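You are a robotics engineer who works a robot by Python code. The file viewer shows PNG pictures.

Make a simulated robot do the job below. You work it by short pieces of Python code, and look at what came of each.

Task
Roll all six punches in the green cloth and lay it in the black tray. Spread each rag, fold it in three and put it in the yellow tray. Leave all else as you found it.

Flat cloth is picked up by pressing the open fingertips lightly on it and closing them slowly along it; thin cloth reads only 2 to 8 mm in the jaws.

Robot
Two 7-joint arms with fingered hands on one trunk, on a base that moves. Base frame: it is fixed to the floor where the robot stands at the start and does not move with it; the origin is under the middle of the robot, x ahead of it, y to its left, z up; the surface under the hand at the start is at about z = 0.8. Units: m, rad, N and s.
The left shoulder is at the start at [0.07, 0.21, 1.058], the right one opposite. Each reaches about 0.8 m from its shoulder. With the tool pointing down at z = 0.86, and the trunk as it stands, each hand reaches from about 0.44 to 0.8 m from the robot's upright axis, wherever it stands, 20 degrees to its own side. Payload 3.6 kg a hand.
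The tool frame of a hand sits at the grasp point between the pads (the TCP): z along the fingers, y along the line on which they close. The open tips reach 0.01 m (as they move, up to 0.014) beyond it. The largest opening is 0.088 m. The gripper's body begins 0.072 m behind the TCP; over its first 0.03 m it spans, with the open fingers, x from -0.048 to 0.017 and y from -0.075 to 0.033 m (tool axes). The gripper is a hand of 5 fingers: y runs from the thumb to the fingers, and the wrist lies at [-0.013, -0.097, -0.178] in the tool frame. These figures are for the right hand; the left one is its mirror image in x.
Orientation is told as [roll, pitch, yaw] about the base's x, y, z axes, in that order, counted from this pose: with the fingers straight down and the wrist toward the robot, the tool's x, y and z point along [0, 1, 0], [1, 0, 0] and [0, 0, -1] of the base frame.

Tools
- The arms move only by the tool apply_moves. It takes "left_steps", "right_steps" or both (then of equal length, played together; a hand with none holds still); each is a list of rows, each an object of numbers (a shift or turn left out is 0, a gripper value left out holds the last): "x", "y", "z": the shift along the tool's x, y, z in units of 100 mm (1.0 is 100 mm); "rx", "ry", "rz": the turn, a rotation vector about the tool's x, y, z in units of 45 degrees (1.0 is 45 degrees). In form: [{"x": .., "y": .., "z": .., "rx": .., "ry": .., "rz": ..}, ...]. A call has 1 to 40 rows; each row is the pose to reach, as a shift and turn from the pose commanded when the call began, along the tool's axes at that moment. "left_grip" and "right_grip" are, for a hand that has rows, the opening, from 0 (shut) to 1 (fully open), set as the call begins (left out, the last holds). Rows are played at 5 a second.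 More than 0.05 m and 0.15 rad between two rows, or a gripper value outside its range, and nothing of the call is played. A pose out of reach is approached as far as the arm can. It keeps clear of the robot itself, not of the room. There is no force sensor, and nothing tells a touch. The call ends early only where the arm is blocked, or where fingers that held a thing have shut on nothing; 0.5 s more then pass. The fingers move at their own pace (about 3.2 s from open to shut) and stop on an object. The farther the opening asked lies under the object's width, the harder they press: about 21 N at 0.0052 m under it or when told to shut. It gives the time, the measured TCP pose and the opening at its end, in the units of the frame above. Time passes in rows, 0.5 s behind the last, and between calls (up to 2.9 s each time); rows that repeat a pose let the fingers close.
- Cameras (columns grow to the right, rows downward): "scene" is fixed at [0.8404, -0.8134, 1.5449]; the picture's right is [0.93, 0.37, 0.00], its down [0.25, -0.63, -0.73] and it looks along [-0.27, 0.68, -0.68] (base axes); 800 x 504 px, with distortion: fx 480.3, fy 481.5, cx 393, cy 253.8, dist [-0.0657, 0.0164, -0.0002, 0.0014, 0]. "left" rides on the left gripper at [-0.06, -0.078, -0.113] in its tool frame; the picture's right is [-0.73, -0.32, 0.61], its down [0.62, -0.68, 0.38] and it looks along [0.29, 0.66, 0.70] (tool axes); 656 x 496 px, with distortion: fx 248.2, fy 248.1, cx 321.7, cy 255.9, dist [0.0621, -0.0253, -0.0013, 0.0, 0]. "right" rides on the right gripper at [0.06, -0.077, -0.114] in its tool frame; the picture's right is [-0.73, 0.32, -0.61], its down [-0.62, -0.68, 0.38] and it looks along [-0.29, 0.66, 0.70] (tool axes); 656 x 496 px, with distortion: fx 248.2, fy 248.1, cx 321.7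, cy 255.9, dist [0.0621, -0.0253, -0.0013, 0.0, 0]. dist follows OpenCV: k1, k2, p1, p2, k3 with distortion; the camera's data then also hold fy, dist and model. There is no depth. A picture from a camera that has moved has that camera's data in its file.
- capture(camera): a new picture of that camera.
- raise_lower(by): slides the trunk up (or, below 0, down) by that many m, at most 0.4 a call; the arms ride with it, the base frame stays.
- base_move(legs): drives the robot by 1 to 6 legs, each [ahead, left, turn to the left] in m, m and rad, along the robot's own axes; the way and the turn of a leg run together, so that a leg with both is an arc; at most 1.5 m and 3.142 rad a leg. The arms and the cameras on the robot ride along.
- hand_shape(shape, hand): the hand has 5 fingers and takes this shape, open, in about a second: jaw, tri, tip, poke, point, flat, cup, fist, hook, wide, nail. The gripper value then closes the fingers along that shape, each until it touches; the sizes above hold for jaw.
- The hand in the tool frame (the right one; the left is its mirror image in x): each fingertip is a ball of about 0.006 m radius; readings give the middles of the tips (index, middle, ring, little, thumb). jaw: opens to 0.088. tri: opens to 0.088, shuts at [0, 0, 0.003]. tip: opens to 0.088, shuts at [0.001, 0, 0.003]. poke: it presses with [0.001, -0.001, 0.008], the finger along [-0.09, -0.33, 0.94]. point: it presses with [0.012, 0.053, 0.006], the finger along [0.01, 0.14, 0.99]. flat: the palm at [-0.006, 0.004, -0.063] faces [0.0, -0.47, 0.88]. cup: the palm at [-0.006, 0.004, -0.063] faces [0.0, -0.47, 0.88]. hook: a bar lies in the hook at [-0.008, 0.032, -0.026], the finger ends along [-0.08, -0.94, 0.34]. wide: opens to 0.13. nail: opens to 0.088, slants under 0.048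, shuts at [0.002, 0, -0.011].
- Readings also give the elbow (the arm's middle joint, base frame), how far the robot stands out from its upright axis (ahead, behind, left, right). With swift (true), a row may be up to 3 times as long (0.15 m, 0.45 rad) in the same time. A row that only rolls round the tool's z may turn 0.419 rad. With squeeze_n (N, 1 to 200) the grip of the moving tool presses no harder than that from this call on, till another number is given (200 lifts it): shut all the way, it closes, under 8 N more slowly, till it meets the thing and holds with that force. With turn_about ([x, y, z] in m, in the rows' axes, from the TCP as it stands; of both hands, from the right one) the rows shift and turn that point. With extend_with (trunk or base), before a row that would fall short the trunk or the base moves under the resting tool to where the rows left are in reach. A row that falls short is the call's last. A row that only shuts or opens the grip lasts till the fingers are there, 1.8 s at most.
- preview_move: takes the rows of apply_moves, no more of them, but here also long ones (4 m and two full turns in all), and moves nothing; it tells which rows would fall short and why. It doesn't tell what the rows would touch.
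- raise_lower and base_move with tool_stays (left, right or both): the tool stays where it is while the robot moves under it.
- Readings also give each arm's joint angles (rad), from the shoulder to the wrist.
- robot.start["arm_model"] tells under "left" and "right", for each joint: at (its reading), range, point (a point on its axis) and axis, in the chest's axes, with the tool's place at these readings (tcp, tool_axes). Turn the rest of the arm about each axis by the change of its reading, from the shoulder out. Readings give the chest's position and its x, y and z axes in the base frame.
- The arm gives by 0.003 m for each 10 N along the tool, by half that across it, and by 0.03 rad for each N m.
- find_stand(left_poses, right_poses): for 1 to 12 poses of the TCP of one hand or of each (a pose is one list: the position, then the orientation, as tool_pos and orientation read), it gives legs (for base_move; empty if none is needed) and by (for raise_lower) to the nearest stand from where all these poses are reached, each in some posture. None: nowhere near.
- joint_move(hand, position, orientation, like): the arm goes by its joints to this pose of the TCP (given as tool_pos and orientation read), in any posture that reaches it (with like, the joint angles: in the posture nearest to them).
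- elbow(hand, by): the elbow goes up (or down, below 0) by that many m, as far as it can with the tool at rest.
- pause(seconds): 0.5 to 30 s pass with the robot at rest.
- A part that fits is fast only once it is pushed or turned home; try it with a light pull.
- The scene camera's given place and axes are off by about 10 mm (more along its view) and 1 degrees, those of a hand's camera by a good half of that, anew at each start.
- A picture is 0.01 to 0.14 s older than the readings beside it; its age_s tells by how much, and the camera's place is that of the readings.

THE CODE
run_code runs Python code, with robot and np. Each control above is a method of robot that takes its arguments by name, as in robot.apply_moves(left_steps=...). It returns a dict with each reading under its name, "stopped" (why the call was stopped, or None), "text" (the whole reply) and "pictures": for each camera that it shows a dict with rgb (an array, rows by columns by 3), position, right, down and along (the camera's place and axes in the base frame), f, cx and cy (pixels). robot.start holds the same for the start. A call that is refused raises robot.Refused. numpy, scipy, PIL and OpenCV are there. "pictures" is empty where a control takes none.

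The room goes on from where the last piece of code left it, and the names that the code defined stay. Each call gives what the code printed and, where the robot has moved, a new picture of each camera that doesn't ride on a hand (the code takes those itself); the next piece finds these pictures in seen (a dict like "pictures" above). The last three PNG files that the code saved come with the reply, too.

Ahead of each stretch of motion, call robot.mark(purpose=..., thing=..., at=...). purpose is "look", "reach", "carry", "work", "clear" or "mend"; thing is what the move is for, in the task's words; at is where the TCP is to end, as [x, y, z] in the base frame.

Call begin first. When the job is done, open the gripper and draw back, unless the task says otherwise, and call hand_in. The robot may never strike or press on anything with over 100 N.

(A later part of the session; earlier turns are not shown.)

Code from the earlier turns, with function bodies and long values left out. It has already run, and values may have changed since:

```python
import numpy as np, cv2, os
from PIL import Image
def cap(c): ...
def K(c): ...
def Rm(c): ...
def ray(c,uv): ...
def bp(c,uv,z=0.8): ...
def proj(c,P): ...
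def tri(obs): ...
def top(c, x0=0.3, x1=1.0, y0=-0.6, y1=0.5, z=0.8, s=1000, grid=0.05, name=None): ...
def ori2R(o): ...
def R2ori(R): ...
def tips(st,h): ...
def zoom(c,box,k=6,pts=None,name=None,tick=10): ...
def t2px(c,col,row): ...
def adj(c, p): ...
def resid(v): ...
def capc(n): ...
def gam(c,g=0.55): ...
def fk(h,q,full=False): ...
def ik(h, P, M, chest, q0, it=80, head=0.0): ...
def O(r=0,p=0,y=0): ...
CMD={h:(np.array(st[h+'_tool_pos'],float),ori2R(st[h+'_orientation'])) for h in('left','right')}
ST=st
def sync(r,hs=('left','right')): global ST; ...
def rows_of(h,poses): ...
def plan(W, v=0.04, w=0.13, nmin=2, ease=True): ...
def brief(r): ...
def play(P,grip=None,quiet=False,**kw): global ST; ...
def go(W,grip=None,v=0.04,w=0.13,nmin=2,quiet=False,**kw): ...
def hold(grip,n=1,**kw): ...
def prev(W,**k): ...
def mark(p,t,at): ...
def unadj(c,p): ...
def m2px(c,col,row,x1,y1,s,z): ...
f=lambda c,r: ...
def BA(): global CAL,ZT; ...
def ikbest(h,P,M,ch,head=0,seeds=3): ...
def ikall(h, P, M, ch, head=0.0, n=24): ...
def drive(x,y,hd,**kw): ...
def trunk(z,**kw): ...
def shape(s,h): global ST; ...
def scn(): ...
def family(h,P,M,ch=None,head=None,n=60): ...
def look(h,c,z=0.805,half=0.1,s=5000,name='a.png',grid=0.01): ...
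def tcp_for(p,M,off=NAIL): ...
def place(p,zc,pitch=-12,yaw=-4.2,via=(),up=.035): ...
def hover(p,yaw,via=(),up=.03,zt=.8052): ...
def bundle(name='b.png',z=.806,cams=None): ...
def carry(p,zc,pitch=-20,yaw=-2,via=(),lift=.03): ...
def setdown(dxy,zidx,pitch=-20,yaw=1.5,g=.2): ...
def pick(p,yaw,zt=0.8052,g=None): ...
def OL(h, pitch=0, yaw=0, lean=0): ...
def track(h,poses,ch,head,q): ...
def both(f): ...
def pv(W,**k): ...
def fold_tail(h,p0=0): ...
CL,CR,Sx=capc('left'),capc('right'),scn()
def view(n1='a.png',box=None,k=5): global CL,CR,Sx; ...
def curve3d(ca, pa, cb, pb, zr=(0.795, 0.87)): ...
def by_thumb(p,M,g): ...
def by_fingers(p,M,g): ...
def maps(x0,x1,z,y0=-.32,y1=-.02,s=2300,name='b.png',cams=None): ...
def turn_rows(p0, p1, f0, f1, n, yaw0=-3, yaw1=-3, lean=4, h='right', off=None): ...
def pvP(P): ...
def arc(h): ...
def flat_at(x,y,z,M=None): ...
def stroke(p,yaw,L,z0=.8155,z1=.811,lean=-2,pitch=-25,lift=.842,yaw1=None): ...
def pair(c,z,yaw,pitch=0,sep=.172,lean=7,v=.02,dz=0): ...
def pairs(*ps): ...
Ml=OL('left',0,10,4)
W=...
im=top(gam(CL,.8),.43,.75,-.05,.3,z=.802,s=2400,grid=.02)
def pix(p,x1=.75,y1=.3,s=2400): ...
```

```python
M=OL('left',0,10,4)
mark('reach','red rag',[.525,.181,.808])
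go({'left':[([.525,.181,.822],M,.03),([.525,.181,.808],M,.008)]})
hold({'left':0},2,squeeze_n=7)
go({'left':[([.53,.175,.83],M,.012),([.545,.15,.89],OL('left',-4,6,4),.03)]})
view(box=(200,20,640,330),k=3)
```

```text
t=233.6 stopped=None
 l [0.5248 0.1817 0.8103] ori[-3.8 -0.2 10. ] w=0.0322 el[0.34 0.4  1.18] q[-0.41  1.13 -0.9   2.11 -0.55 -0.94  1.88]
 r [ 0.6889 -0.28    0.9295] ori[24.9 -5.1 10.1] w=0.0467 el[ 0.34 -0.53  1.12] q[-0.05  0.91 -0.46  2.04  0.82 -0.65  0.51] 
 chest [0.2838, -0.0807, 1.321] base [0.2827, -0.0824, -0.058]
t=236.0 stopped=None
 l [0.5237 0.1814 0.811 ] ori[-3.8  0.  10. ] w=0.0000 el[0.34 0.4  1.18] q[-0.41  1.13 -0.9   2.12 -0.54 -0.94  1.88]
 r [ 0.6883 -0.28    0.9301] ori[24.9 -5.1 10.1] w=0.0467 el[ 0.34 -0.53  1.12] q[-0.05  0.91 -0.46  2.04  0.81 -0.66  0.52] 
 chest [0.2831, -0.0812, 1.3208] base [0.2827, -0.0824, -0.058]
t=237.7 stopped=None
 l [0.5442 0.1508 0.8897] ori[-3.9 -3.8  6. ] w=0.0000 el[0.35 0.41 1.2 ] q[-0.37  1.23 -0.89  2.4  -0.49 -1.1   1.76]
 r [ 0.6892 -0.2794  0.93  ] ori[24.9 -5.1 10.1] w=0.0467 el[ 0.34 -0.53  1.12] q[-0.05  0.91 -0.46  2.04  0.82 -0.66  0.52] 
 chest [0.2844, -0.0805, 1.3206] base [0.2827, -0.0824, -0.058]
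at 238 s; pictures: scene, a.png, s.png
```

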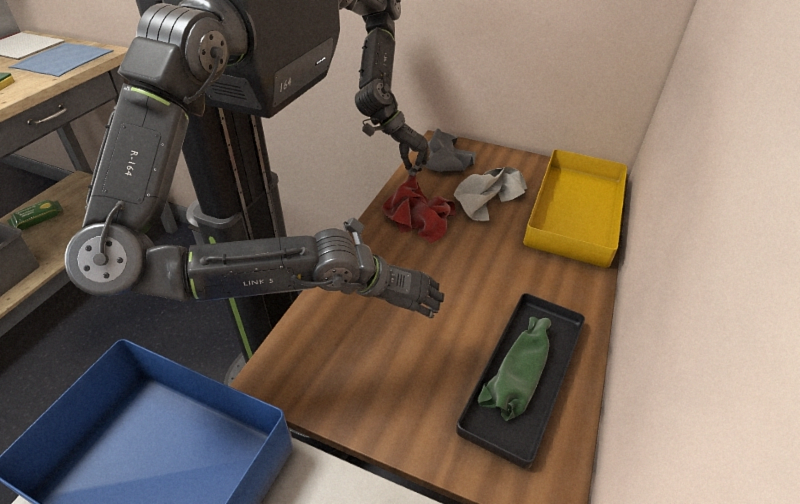

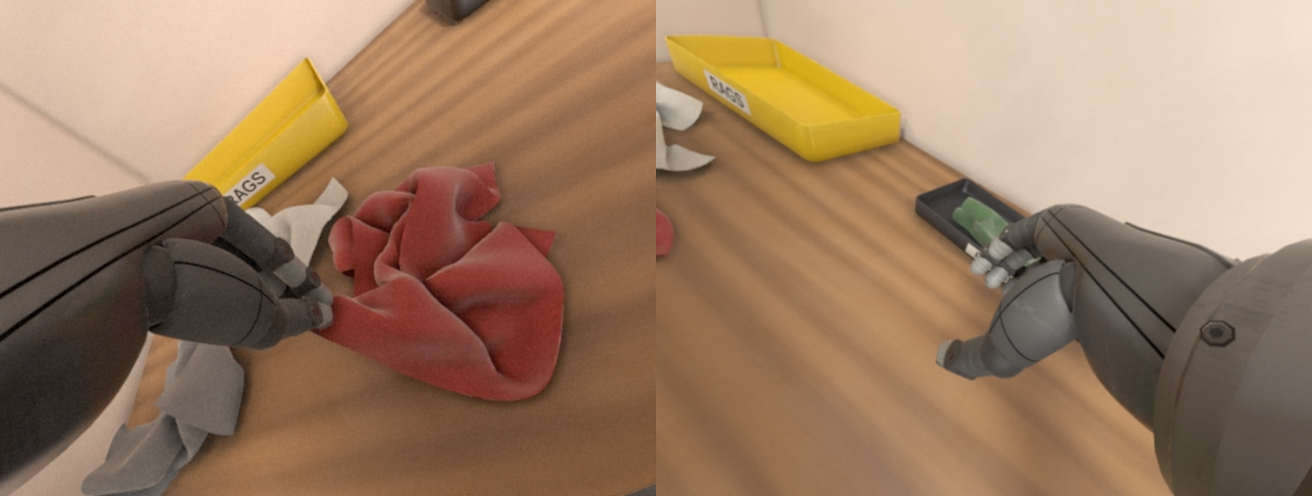

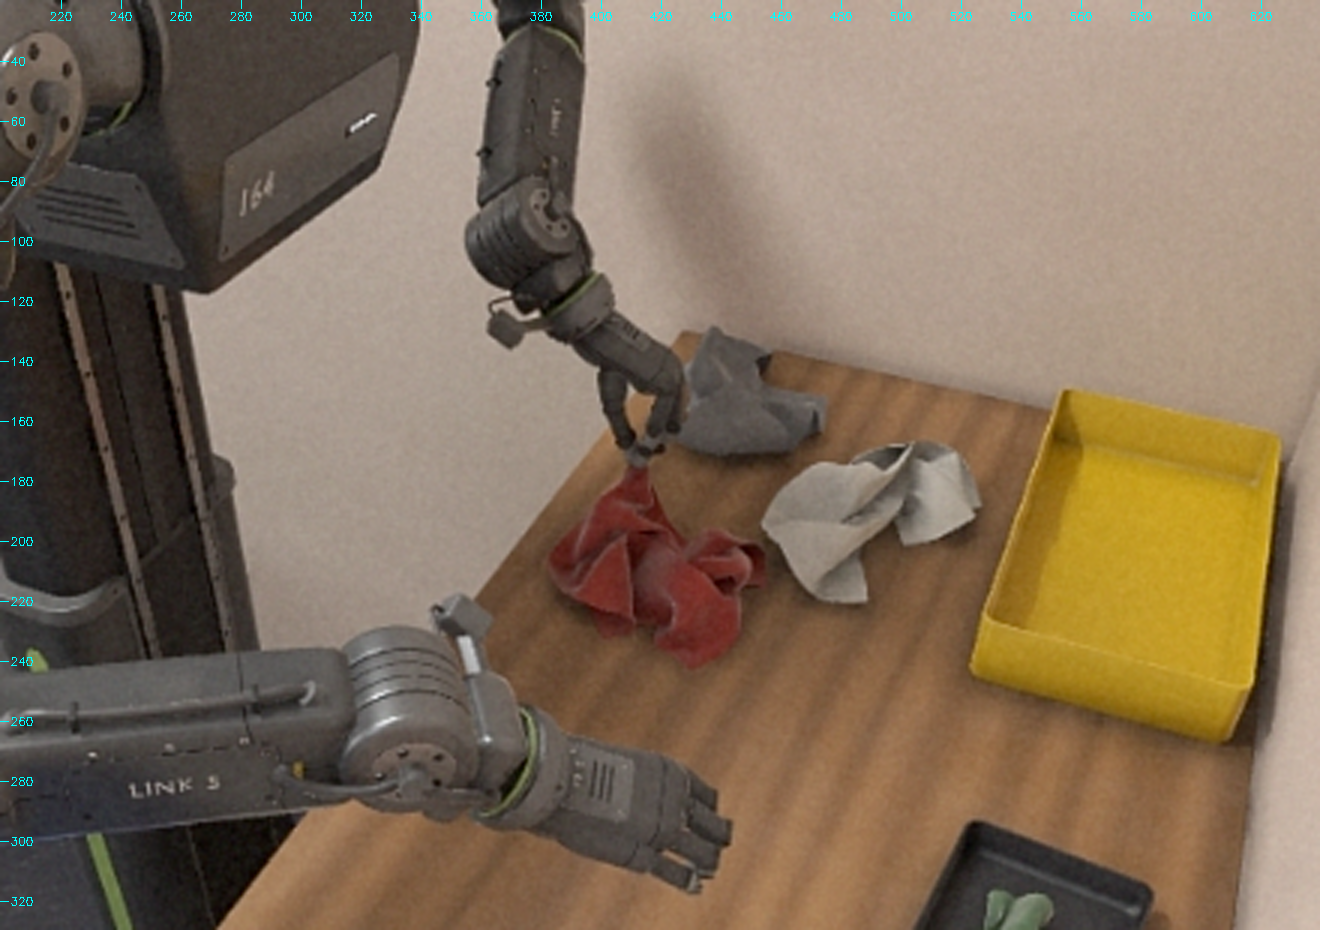

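```python
W={'left':[([.62,.08,1.0],OL('left',-15,0,8),.04),([.70,-.03,1.19],OL('left',-30,-10,15),.04)],
   'right':[([.67,-.27,.94],OL('right',-8,10,35),.04),([.65,-.24,.96],OL('right',-10,10,55),.04)]}
if pv(W):
    mark('work','red rag',[.70,-.03,1.19])
    go(W)
    view(box=(240,20,600,330),k=3)
```

```text
11 ['left hand would fall short: row 3, 4, 5, 6, 7, 8, 9, 10, 11 (row 3: joint 4 at its end (1 is at the shoulder); short by 0.024 m and 0.035 rad; the last pose is in reach with the trunk moved by -0.2 m; with extend_with the robot looks for a place from which the rows are in reach)']
at 238 s; pictures: scene
```

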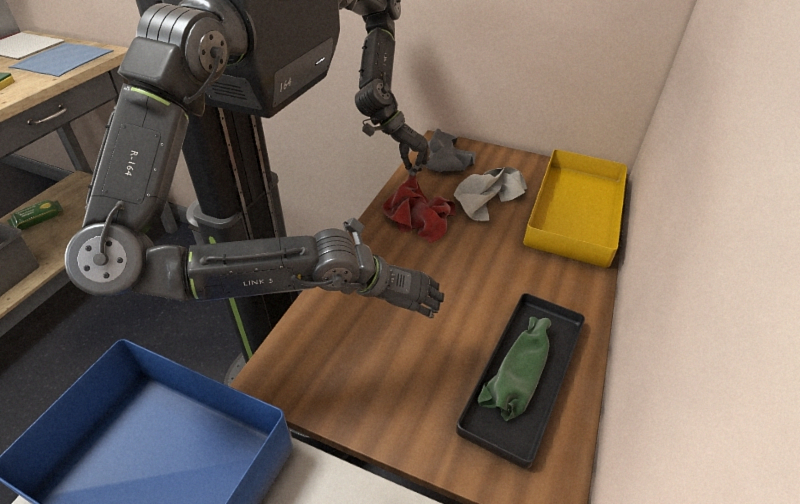

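```python
am=robot.start['arm_model']
print(am['left'].keys() if isinstance(am['left'],dict) else am['left'])
def shoulder(h):
    c=np.array(ST['chest position']);A=np.array(ST['chest axes']).T
    s0=np.array([.07,.21 if h=='left' else -.21,1.058])-np.array(robot.start['chest position'])
    return c+A@s0
def wrist(h,p,M): return np.array(p)+M@np.array([.013 if h=='left' else -.013,-.097,-.178])
def wd(h,p,M): return np.linalg.norm(wrist(h,p,M)-shoulder(h))
print(shoulder('left'),wd('left',*CMD['left']))
for pe,Me in [([.74,-.06,1.19],OL('left',-20,-15,5)),([.76,-.06,1.19],OL('left',-30,-15,10)),([.75,-.08,1.2],OL('left',-25,-25,0))]:
    W={'left':[([.63,.04,.95],OL('left',-8,-5,4),.04),([.71,-.03,1.06],OL('left',-15,-10,4),.04),(pe,Me,.04)]}
    print([round(wd('left',w[0],w[1]),3) for w in W['left']]);pv(W)
```

```text
dict_keys(['at', 'range', 'point', 'axis', 'slides', 'tcp', 'tool_axes'])
[0.3631 0.126  1.3204] 0.27300672345597565
[np.float64(0.261), np.float64(0.265), np.float64(0.266)]
13 ["left hand would fall short: row 9, 10, 11, 12, 13 (row 9: the arm would meet the robot's body; short by 0.025 m and 0.017 rad; another posture of the arm reaches the last pose; with extend_with the robot looks for a place from which the rows are in reach)"]
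[np.float64(0.261), np.float64(0.265), np.float64(0.265)]
13 ["left hand would fall short: row 9, 10, 11, 12, 13 (row 9: the arm would meet the robot's body; short by 0.032 m and 0.035 rad; another posture of the arm reaches the last pose; with extend_with the robot looks for a place from which the rows are in reach)"]
[np.float64(0.261), np.float64(0.265), np.float64(0.275)]
13 ["left hand would fall short: row 9, 10, 11, 12, 13 (row 9: the arm would meet the robot's body; short by 0.039 m and 0.052 rad; another posture of the arm reaches the last pose; with extend_with the robot looks for a place from which the rows are in reach)"]
at 238 s; pictures: scene
```

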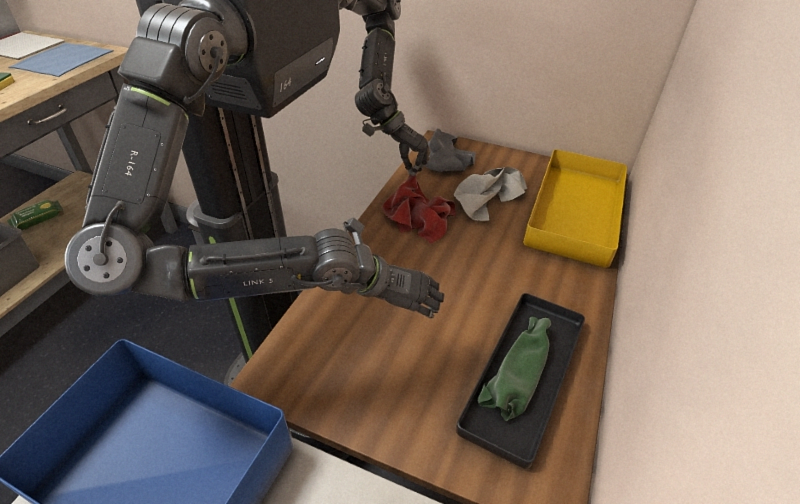

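```python
def pvq(W,**k):
    P=plan(W,**k);N=len(next(iter(P.values())));idx=np.unique(np.linspace(0,N-1,min(N,40)).astype(int))
    r=robot.preview_move(**{h+'_steps':rows_of(h,[P[h][i] for i in idx]) for h in P})
    t=[l for l in r['text'].split('\n') if 'fingertips' not in l]
    return ('every row is in reach' in r['text']),N,' '.join(t)[:170]
for pe in ([.74,-.08,1.19],[.72,-.12,1.19]):
  for (p,y,l) in [(-20,-20,30),(-30,-30,30),(-20,-30,50),(-40,-30,10),(-45,-45,0),(-10,-10,45),(-30,-10,45)]:
    Me=OL('left',p,y,l)
    W={'left':[([.63,.03,.95],OL('left',p*.3,y*.3,4+l*.3),.04),([.70,-.05,1.06],OL('left',p*.7,y*.7,l*.7),.04),(pe,Me,.04)]}
    print(pe,(p,y,l),[round(float(wd('left',w[0],w[1])),3) for w in W['left']],pvq(W))
```

```text
[0.74, -0.08, 1.19] (-20, -20, 30) [0.266, 0.269, 0.286] (True, 13, 'every row is in reach')
[0.74, -0.08, 1.19] (-30, -30, 30) [0.267, 0.273, 0.298] (True, 13, 'every row is in reach')
[0.74, -0.08, 1.19] (-20, -30, 50) [0.273, 0.299, 0.346] (True, 13, 'every row is in reach')
[0.74, -0.08, 1.19] (-40, -30, 10) [0.265, 0.259, 0.257] (True, 13, 'every row is in reach')
[0.74, -0.08, 1.19] (-45, -45, 0) [0.265, 0.261, 0.266] (True, 13, 'every row is in reach')
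[0.74, -0.08, 1.19] (-10, -10, 45) [0.268, 0.275, 0.293] (True, 13, 'every row is in reach')
[0.74, -0.08, 1.19] (-30, -10, 45) [0.268, 0.268, 0.276] (True, 13, 'every row is in reach')
[0.72, -0.12, 1.19] (-20, -20, 30) [0.266, 0.269, 0.279] (True, 13, 'every row is in reach')
[0.72, -0.12, 1.19] (-30, -30, 30) [0.267, 0.273, 0.287] (True, 13, 'every row is in reach')
[0.72, -0.12, 1.19] (-20, -30, 50) [0.273, 0.299, 0.331] (True, 13, 'every row is in reach')
[0.72, -0.12, 1.19] (-40, -30, 10) [0.265, 0.259, 0.254] (True, 13, 'every row is in reach')
[0.72, -0.12, 1.19] (-45, -45, 0) [0.265, 0.261, 0.26] (True, 13, 'every row is in reach')
[0.72, -0.12, 1.19] (-10, -10, 45) [0.268, 0.275, 0.284] (True, 13, 'every row is in reach')
[0.72, -0.12, 1.19] (-30, -10, 45) [0.268, 0.268, 0.267] (True, 13, 'every row is in reach')
at 238 s; pictures: scene
```

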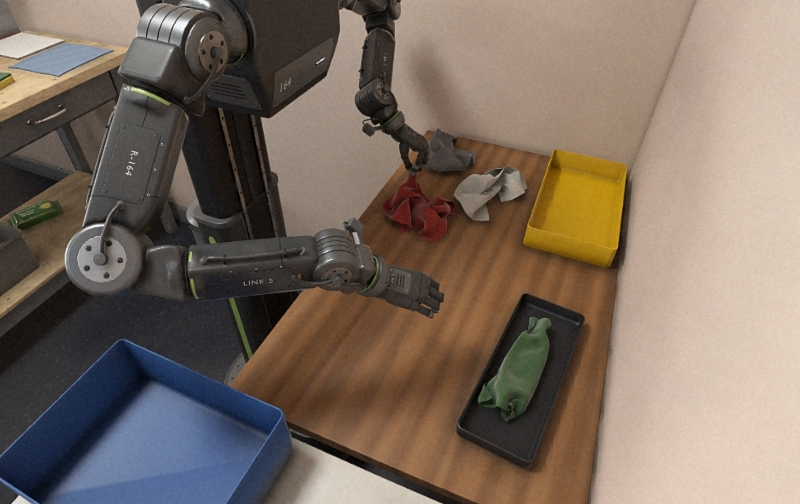

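```python
p,y,l=-25,-20,30
W={'left':[([.63,.04,.96],OL('left',p*.3,y*.3,4+l*.3),.04),([.695,-.025,1.07],OL('left',p*.7,y*.7,l*.7),.04),([.73,-.06,1.19],OL('left',p,y,l),.04)],
   'right':[([.675,-.28,.94],OL('right',-7,10,35),.04),([.66,-.275,.95],OL('right',-9,10,45),.04),([.65,-.26,.96],OL('right',-10,10,55),.04)]}
if pv(W):
    mark('work','red rag',[.73,-.06,1.19])
    go(W)
    view(box=(300,60,580,360),k=3)
```

```text
12 ['every row is in reach']
t=241.0 stopped=None
 l [ 0.7286 -0.0595  1.1908] ori[-30.1 -25.1 -20.1] w=0.0000 el[0.53 0.34 1.16] q[ 0.66  0.86 -0.72  2.44  0.66 -0.97  1.08]
 r [ 0.6494 -0.2603  0.9597] ori[ 55.  -10.1  10.1] w=0.0467 el[ 0.31 -0.54  1.13] q[-0.24  0.94 -0.35  1.93  2.06 -0.47 -0.43] 
 chest [0.2852, -0.0812, 1.3201] base [0.2827, -0.0824, -0.058]
at 241 s; pictures: scene, a.png, s.png
```

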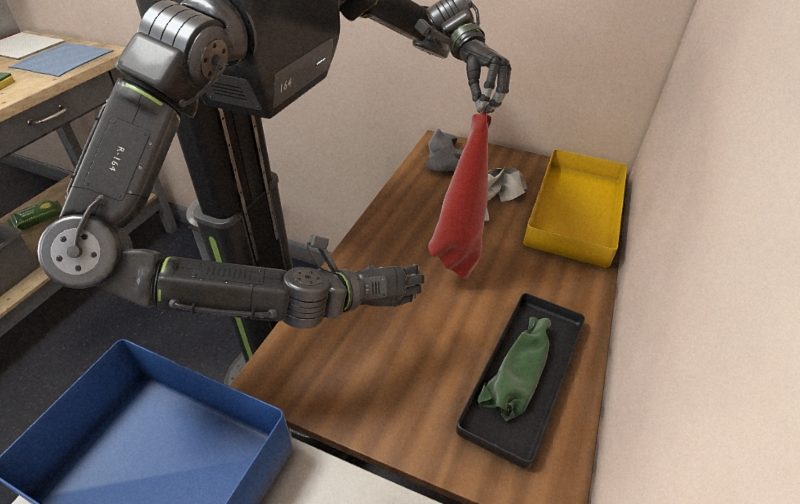

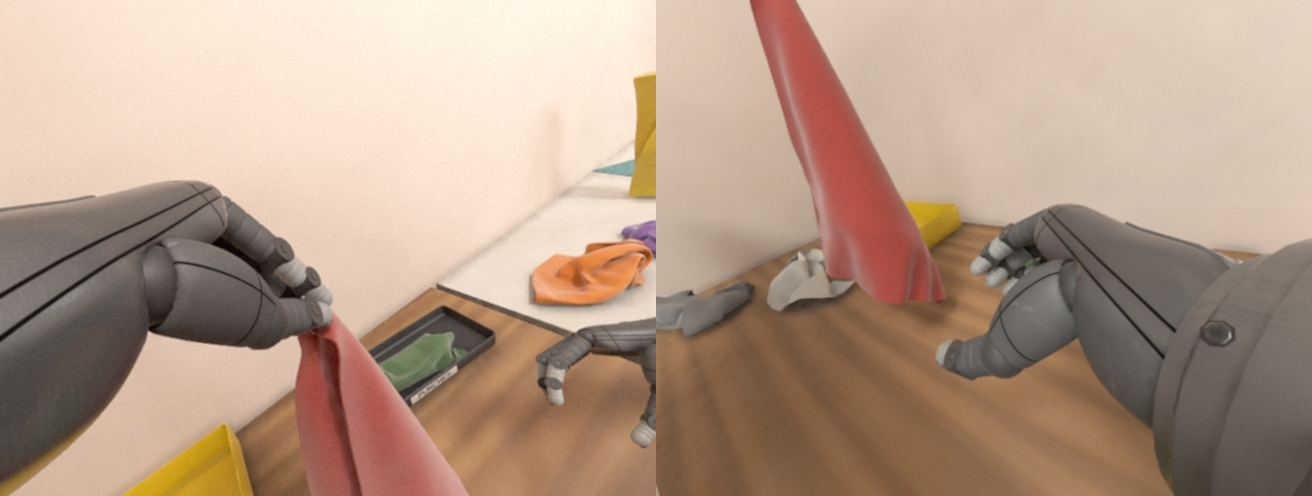

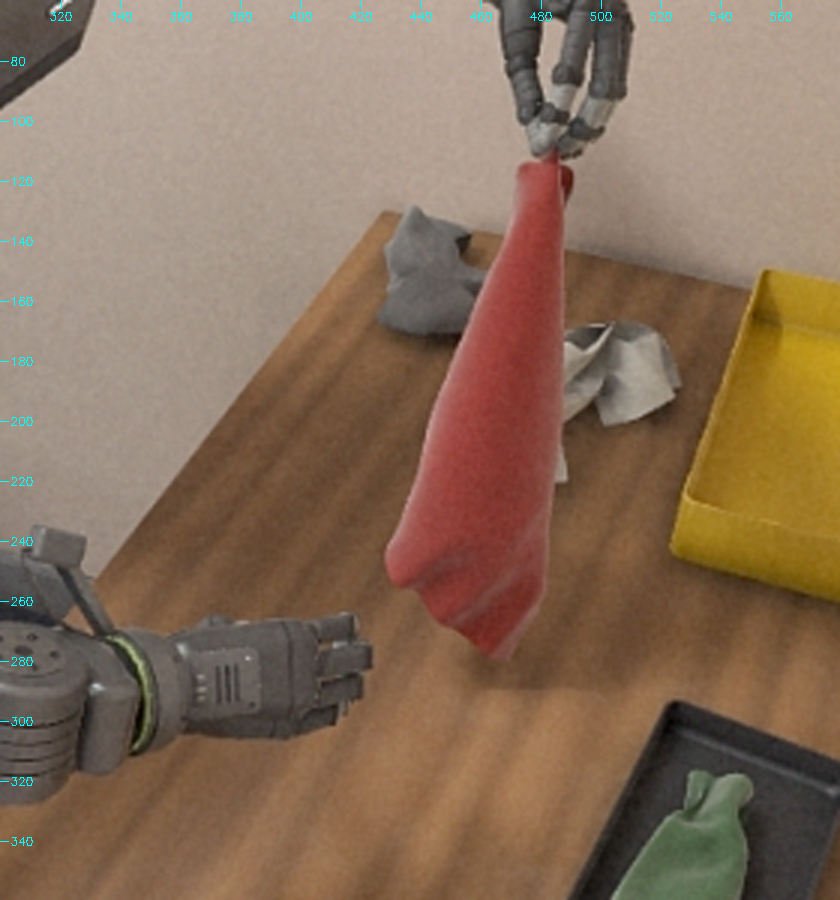

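```python
zoom(gam(CR,.8),(110,100,330,330),4,name='a.png',tick=20)
zoom(gam(CL,.8),(260,280,500,496),4,name='b.png',tick=20)
zoom(gam(Sx,.8),(410,180,510,300),8,name='s.png',tick=10)
print(tri([(Sx,(467,279)),(CR,(289,300))]))
```

```text
(array([ 0.7539, -0.1122,  0.8311]), [array([-0.1,  0.6]), array([-0.6, -0.6])])
at 241 s; pictures: a.png, b.png, s.png
```

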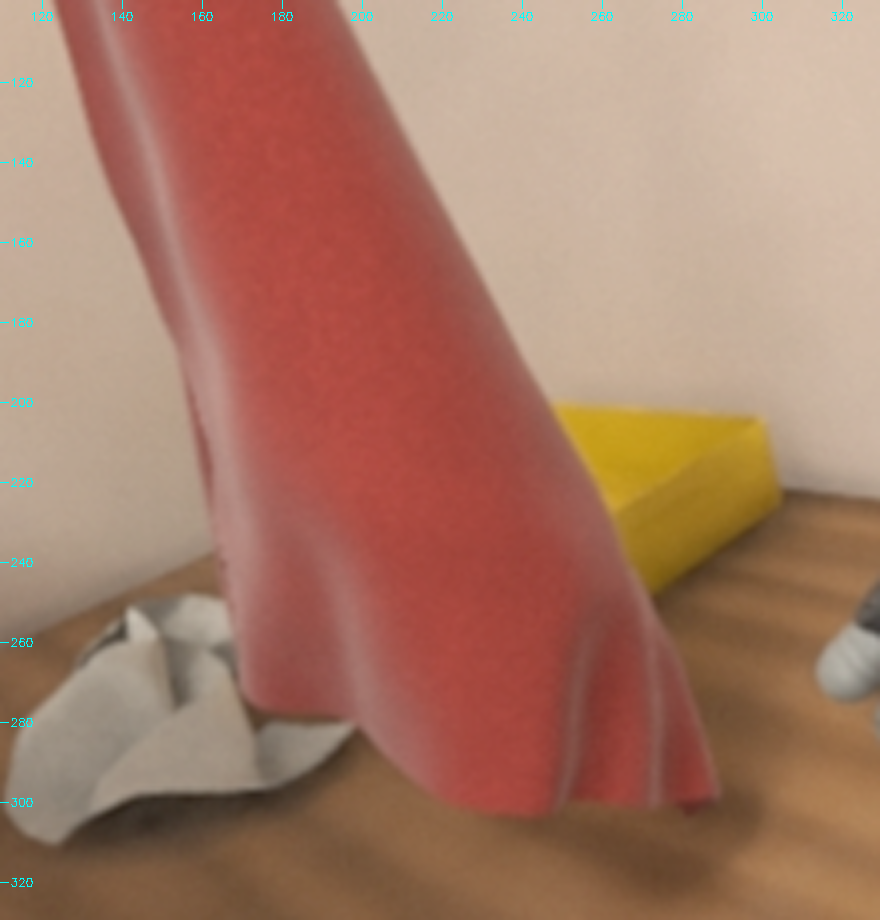

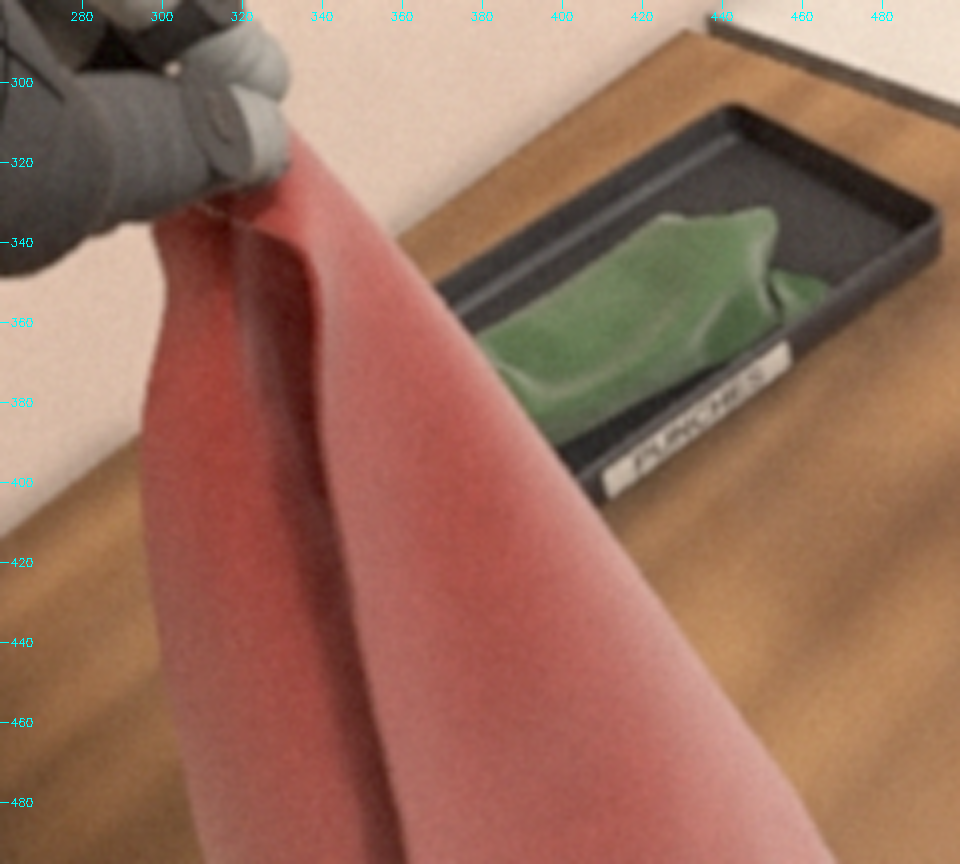

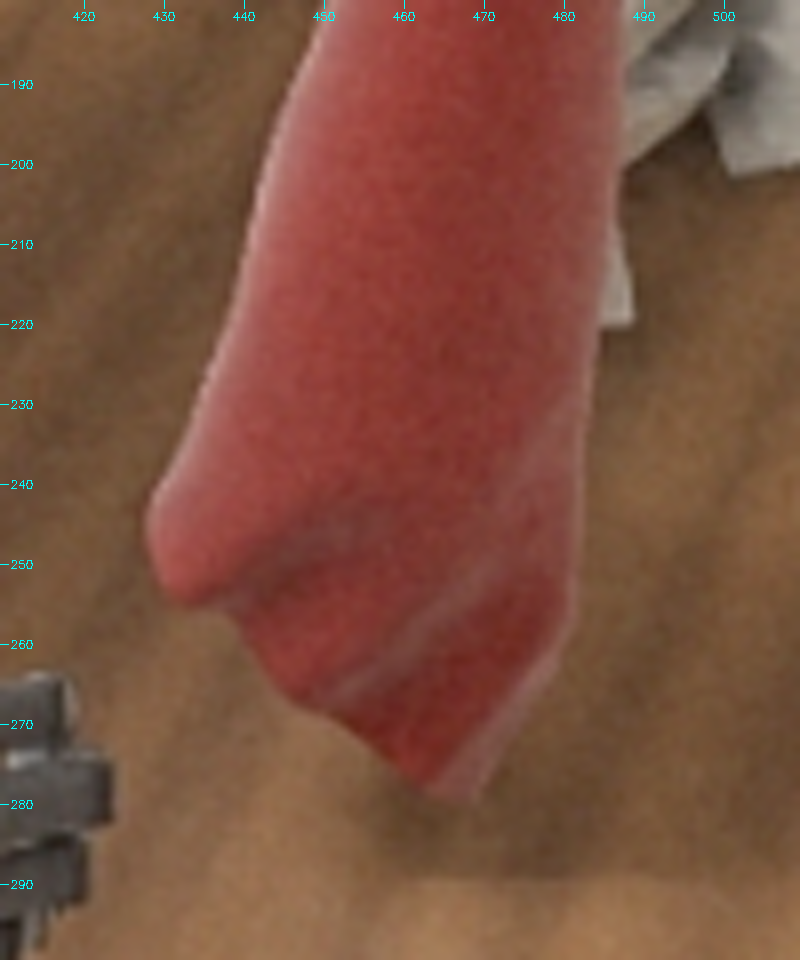

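```python
print(tri([(Sx,(430,252)),(CR,(174,275))]), CR['position'], CL['position'])
for pe in ([.76,-.02,1.20],[.77,.0,1.20]):
  for (p,y,l) in [(0,70,75),(0,80,70),(10,70,60),(0,90,80),(-10,60,65)]:
    W={'left':[([.75,-.04,1.2],OL('left',(p-25)/2,(y-20)/2,(l+30)/2+8),.04),(pe,OL('left',p,y,l),.04)]}
    print(pe,(p,y,l),[round(float(wd('left',w[0],w[1])),3) for w in W['left']],pvq(W))
print(am['left']['range'])
```

```text
(array([ 0.659 , -0.1274,  0.9342]), [array([ -6., -16.]), array([39.1, 10.5])]) [ 0.5643 -0.3402  1.0614] [ 0.6234 -0.0191  1.2636]
[0.76, -0.02, 1.2] (0, 70, 75) [0.236, 0.279] (False, 14, 'left hand would fall short: row 6, 7, 8, 9, 10, 11, 12, 13 (row 6: joint 4 at its end (1 is at the shoulder); short by 0.002 m and 0.07 rad; another posture of the arm re')
[0.76, -0.02, 1.2] (0, 80, 70) [0.234, 0.306] (False, 15, 'left hand would fall short: row 5, 6, 7, 8, 9, 10, 11, 12, 13, 14, 15 (row 5: joint 4 at its end (1 is at the shoulder); short by 0.002 m and 0.07 rad; the last pose is i')
[0.76, -0.02, 1.2] (10, 70, 60) [0.239, 0.275] (False, 14, 'left hand would fall short: row 7, 8, 9, 10, 11, 12, 13, 14 (row 7: joint 4, 6 at its end (1 is at the shoulder); short by 0.004 m and 0.122 rad; another posture of the a')
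[0.76, -0.02, 1.2] (0, 90, 80) [0.234, 0.342] (False, 16, 'left hand would fall short: row 5, 6, 7, 8, 9, 10, 11, 12, 13, 15, 16 (row 5: joint 4 at its end (1 is at the shoulder); short by 0.003 m and 0.122 rad; the last pose is ')
[0.76, -0.02, 1.2] (-10, 60, 65) [0.238, 0.262] (False, 12, 'left hand would fall short: row 6, 7, 8, 9, 10, 11, 12 (row 6: joint 4 at its end (1 is at the shoulder); short by 0.004 m and 0.122 rad; another posture of the arm reach')
[0.77, 0.0, 1.2] (0, 70, 75) [0.236, 0.274] (False, 14, 'left hand would fall short: row 6, 7, 8, 9, 10, 11, 12 (row 6: joint 4 at its end (1 is at the shoulder); short by 0.004 m and 0.105 rad; another posture of the arm reach')
[0.77, 0.0, 1.2] (0, 80, 70) [0.234, 0.3] (False, 15, 'left hand would fall short: row 5, 6, 7, 8, 9, 10, 11, 12, 13, 14, 15 (row 5: joint 4 at its end (1 is at the shoulder); short by 0.003 m and 0.07 rad; the last pose is i')
[0.77, 0.0, 1.2] (10, 70, 60) [0.239, 0.272] (False, 14, 'left hand would fall short: row 6, 7, 8, 9, 10, 11, 12, 13, 14 (row 6: joint 4, 6 at its end (1 is at the shoulder); short by 0.002 m and 0.052 rad; another posture of th')
[0.77, 0.0, 1.2] (0, 90, 80) [0.234, 0.335] (False, 16, 'left hand would fall short: row 5, 6, 7, 8, 9, 10, 11, 12, 13, 15, 16 (row 5: joint 4 at its end (1 is at the shoulder); short by 0.004 m and 0.122 rad; the last pose is ')
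[0.77, 0.0, 1.2] (-10, 60, 65) [0.238, 0.259] (False, 12, 'left hand would fall short: row 6, 7, 8, 9, 10, 11, 12 (row 6: joint 4 at its end (1 is at the shoulder); short by 0.006 m and 0.122 rad; another posture of the arm reach')
[[-1.15192, 2.96706], [-0.40143, 2.56563], [-2.56563, 2.56563], [0.03491, 2.51327], [-2.86234, 2.86234], [-1.41372, 1.41372], [-3.00197, 3.00197]]
at 245 s; pictures: scene
```

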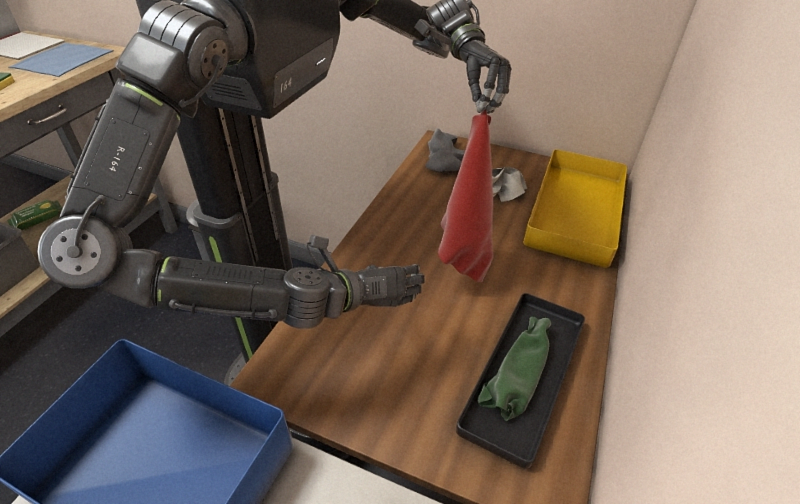

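```python
for mid,pe in (([.785,-.08,1.2],[.77,-.05,1.20]),([.79,-.06,1.2],[.77,-.03,1.20])):
  for (p,y,l) in [(0,70,75),(0,80,70),(10,70,60),(0,90,80)]:
    W={'left':[(mid,OL('left',(p-25)/2,(y-20)/2,(l+30)/2+8),.04),(pe,OL('left',p,y,l),.04)]}
    print(pe,(p,y,l),[round(float(wd('left',w[0],w[1])),3) for w in W['left']],pvq(W))
view(box=(300,60,580,360),k=3)
```

```text
[0.77, -0.05, 1.2] (0, 70, 75) [0.281, 0.306] (False, 14, "left hand would fall short: row 14 (row 14: the arm would meet the robot's body; short by 0.003 m and 0.035 rad; the last pose is in reach with the trunk moved by 0.05 m;")
[0.77, -0.05, 1.2] (0, 80, 70) [0.281, 0.334] (False, 15, "left hand would fall short: row 12, 13, 14, 15 (row 12: the arm would meet the robot's body; short by 0.005 m and 0.14 rad; the last pose is in reach with the trunk moved")
[0.77, -0.05, 1.2] (10, 70, 60) [0.286, 0.302] (False, 14, 'left hand would fall short: row 9, 10, 11, 12, 13, 14 (row 9: joint 6, 7 at its end (1 is at the shoulder); short by 0.002 m and 0.087 rad; another posture of the arm rea')
[0.77, -0.05, 1.2] (0, 90, 80) [0.282, 0.37] (False, 16, "left hand would fall short: row 13, 14, 15, 16 (row 13: the arm would meet the robot's body; short by 0.003 m and 0.07 rad; no clear posture reaches the last pose from he")
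[0.77, -0.03, 1.2] (0, 70, 75) [0.279, 0.293] (True, 14, 'every row is in reach')
[0.77, -0.03, 1.2] (0, 80, 70) [0.277, 0.32] (False, 15, "left hand would fall short: row 13, 14, 15 (row 13: the arm would meet the robot's body; short by 0.009 m and 0.175 rad; the last pose is in reach with the trunk moved by")
[0.77, -0.03, 1.2] (10, 70, 60) [0.283, 0.289] (False, 14, 'left hand would fall short: row 10, 11, 12, 13, 14 (row 10: joint 6, 7 at its end (1 is at the shoulder); short by 0.005 m and 0.157 rad; another posture of the arm reach')
[0.77, -0.03, 1.2] (0, 90, 80) [0.277, 0.355] (False, 16, "left hand would fall short: row 14, 15, 16 (row 14: the arm would meet the robot's body; short by 0.006 m and 0.105 rad; the last pose is in reach with the trunk moved by")
at 248 s; pictures: scene, a.png, s.png
```

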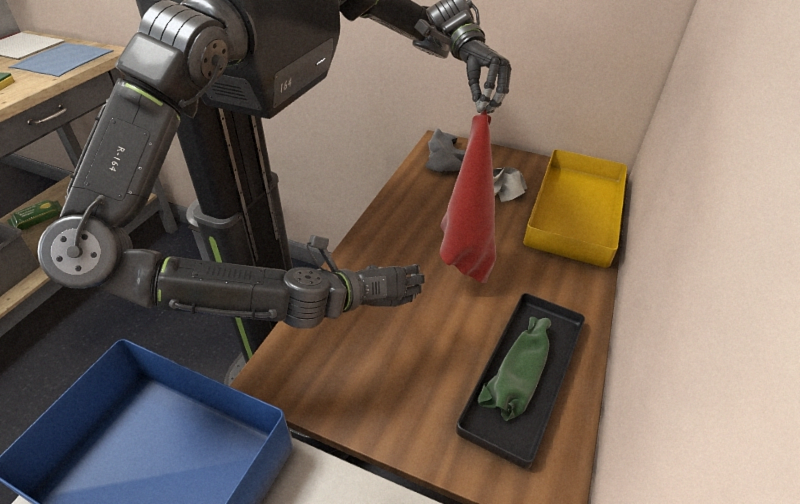

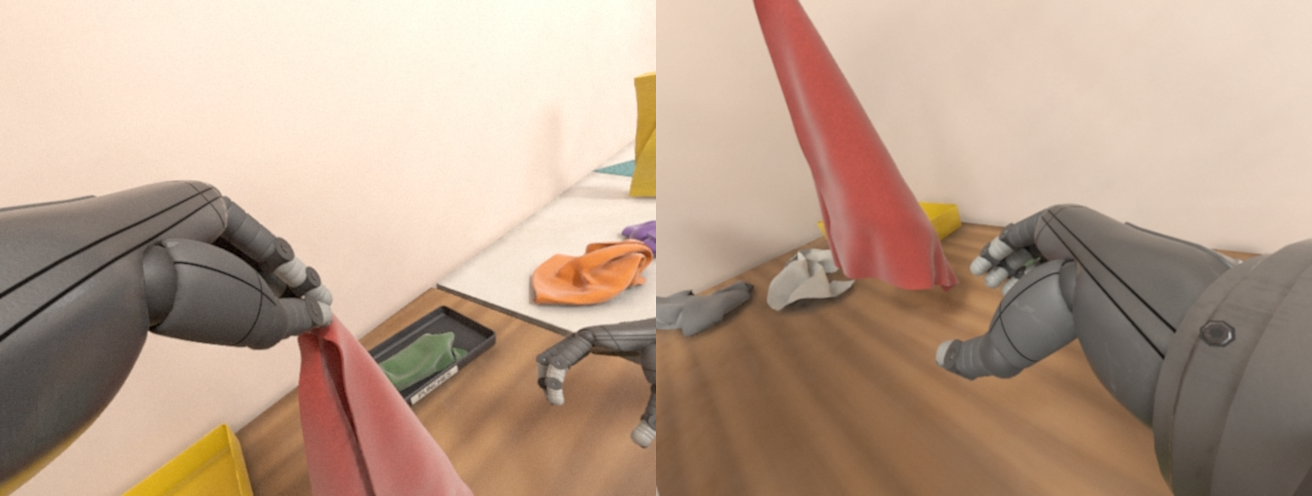

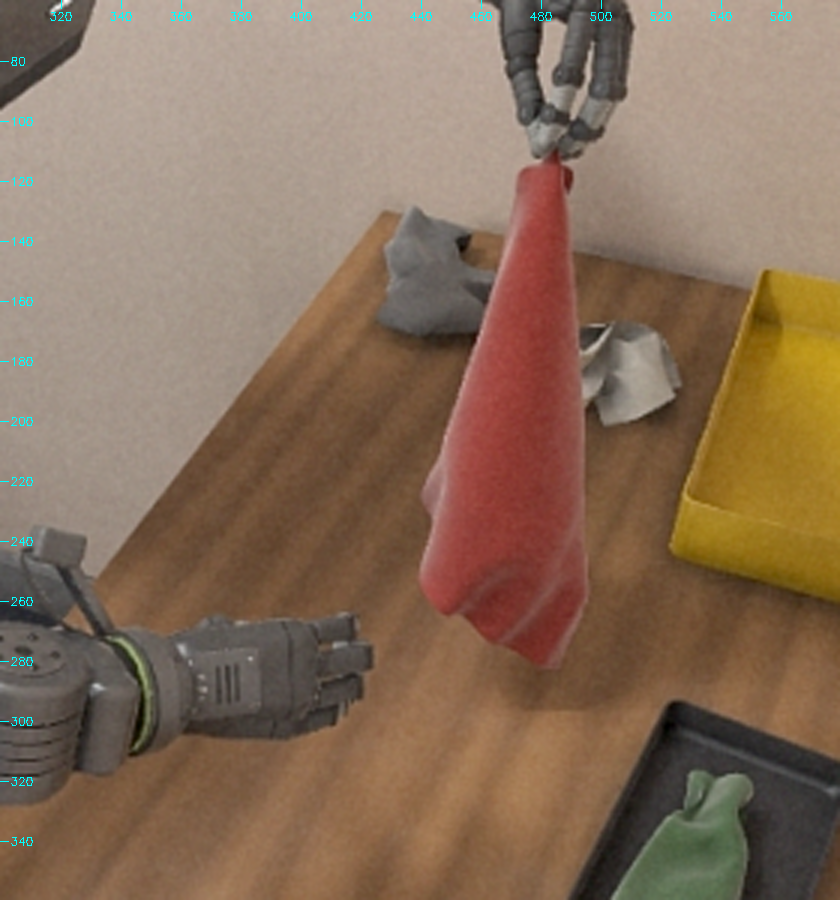

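```python
p,y,l=0,70,75
W={'left':[([.79,-.06,1.2],OL('left',(p-25)/2,(y-20)/2,(l+30)/2+8),.04),([.77,-.03,1.2],OL('left',p,y,l),.04)],
   'right':[([.635,-.225,.96],OL('right',-5,-10,65),.04),([.63,-.17,.955],OL('right',0,-25,72),.04)]}
if pv(W):
    mark('reach','red rag',[.63,-.17,.955])
    go(W,grip={'right':.45})
```

```text
14 ['every row is in reach']
t=251.3 stopped=None
 l [ 0.769  -0.0295  1.2005] ori[-74.9   0.   70. ] w=0.0000 el[0.42 0.07 1.02] q[ 0.11 -0.12 -0.66  2.33 -1.03 -1.42  1.96]
 r [ 0.6288 -0.1703  0.9543] ori[ 71.8  -0.2 -24.9] w=0.0397 el[ 0.26 -0.47  1.08] q[-0.39  0.7  -0.63  2.11  2.04  0.3  -0.33] 
 chest [0.2843, -0.0816, 1.3205] base [0.2827, -0.0824, -0.058]
at 251 s; pictures: scene
```

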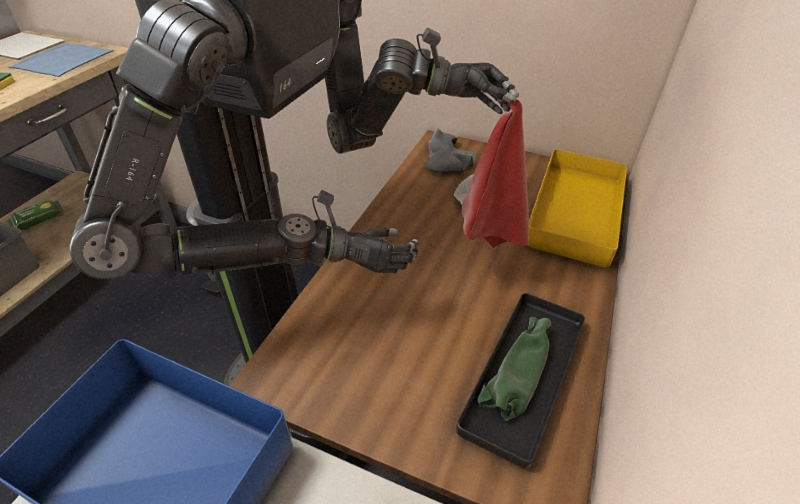

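```python
view(box=(380,60,600,340),k=3)
zoom(gam(CR,.8),(100,100,340,340),4,name='b.png',tick=20)
```

```text
at 253 s; pictures: a.png, s.png, b.png
```

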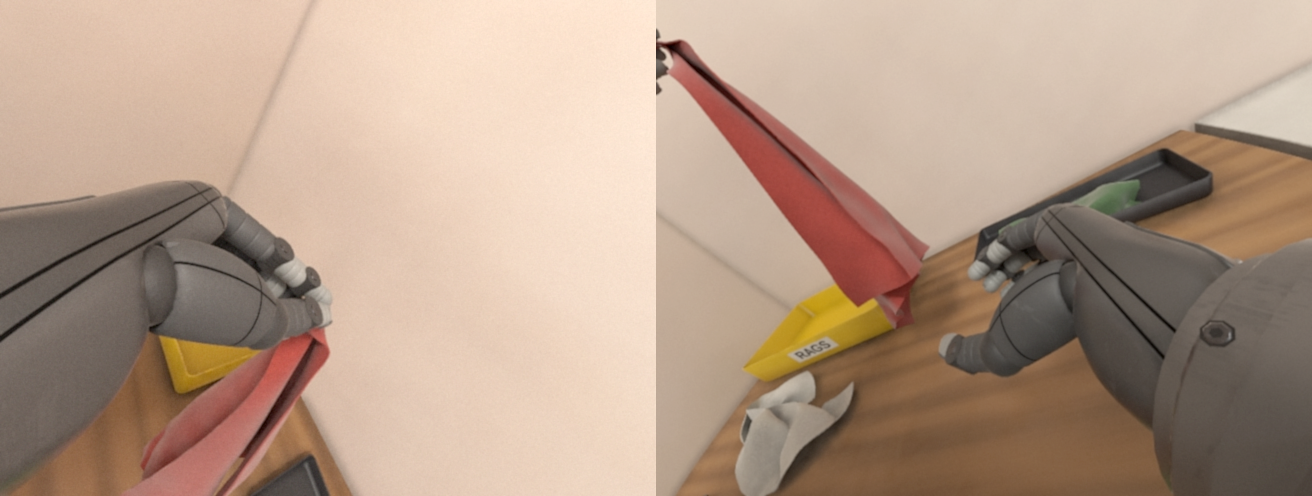

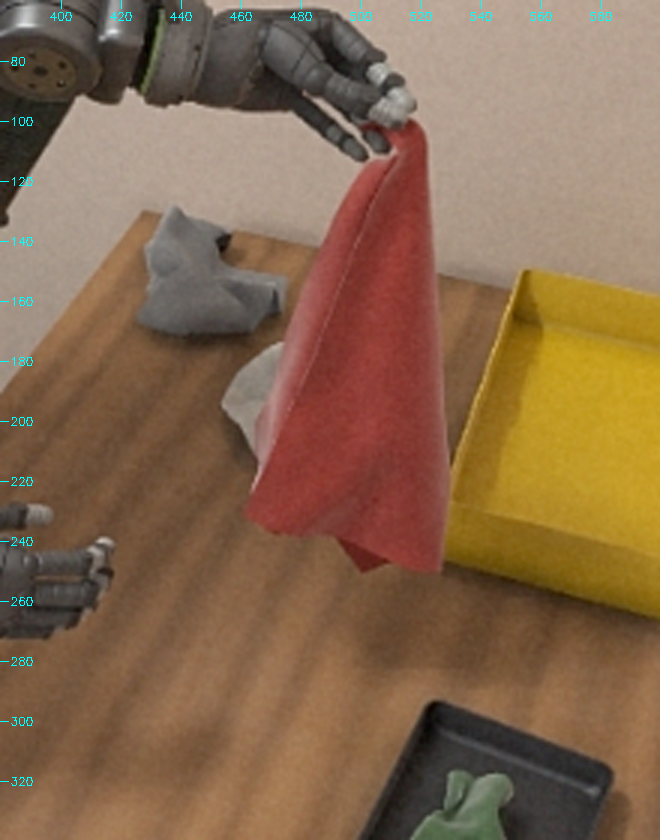

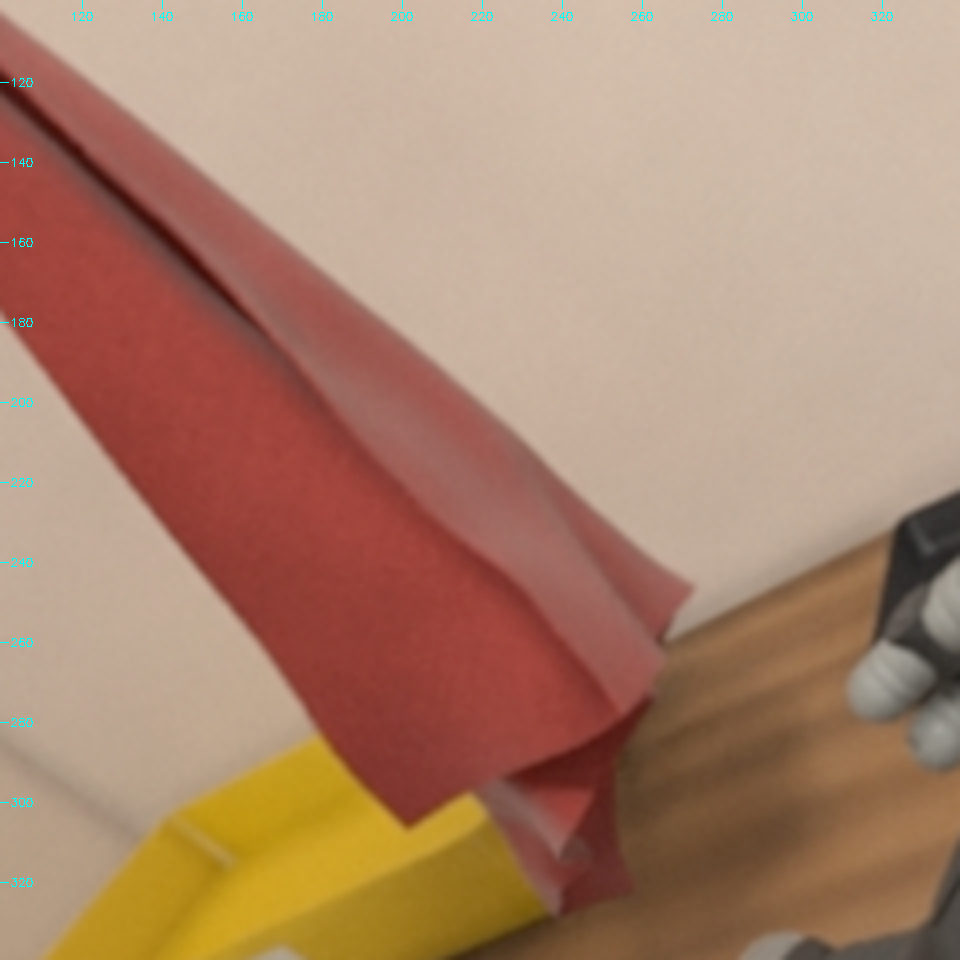

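```python
view()
zoom(gam(CR,.7),(170,200,300,340),7,name='a.png',tick=10)
zoom(gam(CL,.7),(100,320,340,496),4,name='b.png',tick=20)
zoom(gam(Sx,.75),(440,160,550,270),8,name='s.png',tick=10)
```

```text
at 256 s; pictures: a.png, b.png, s.png
```

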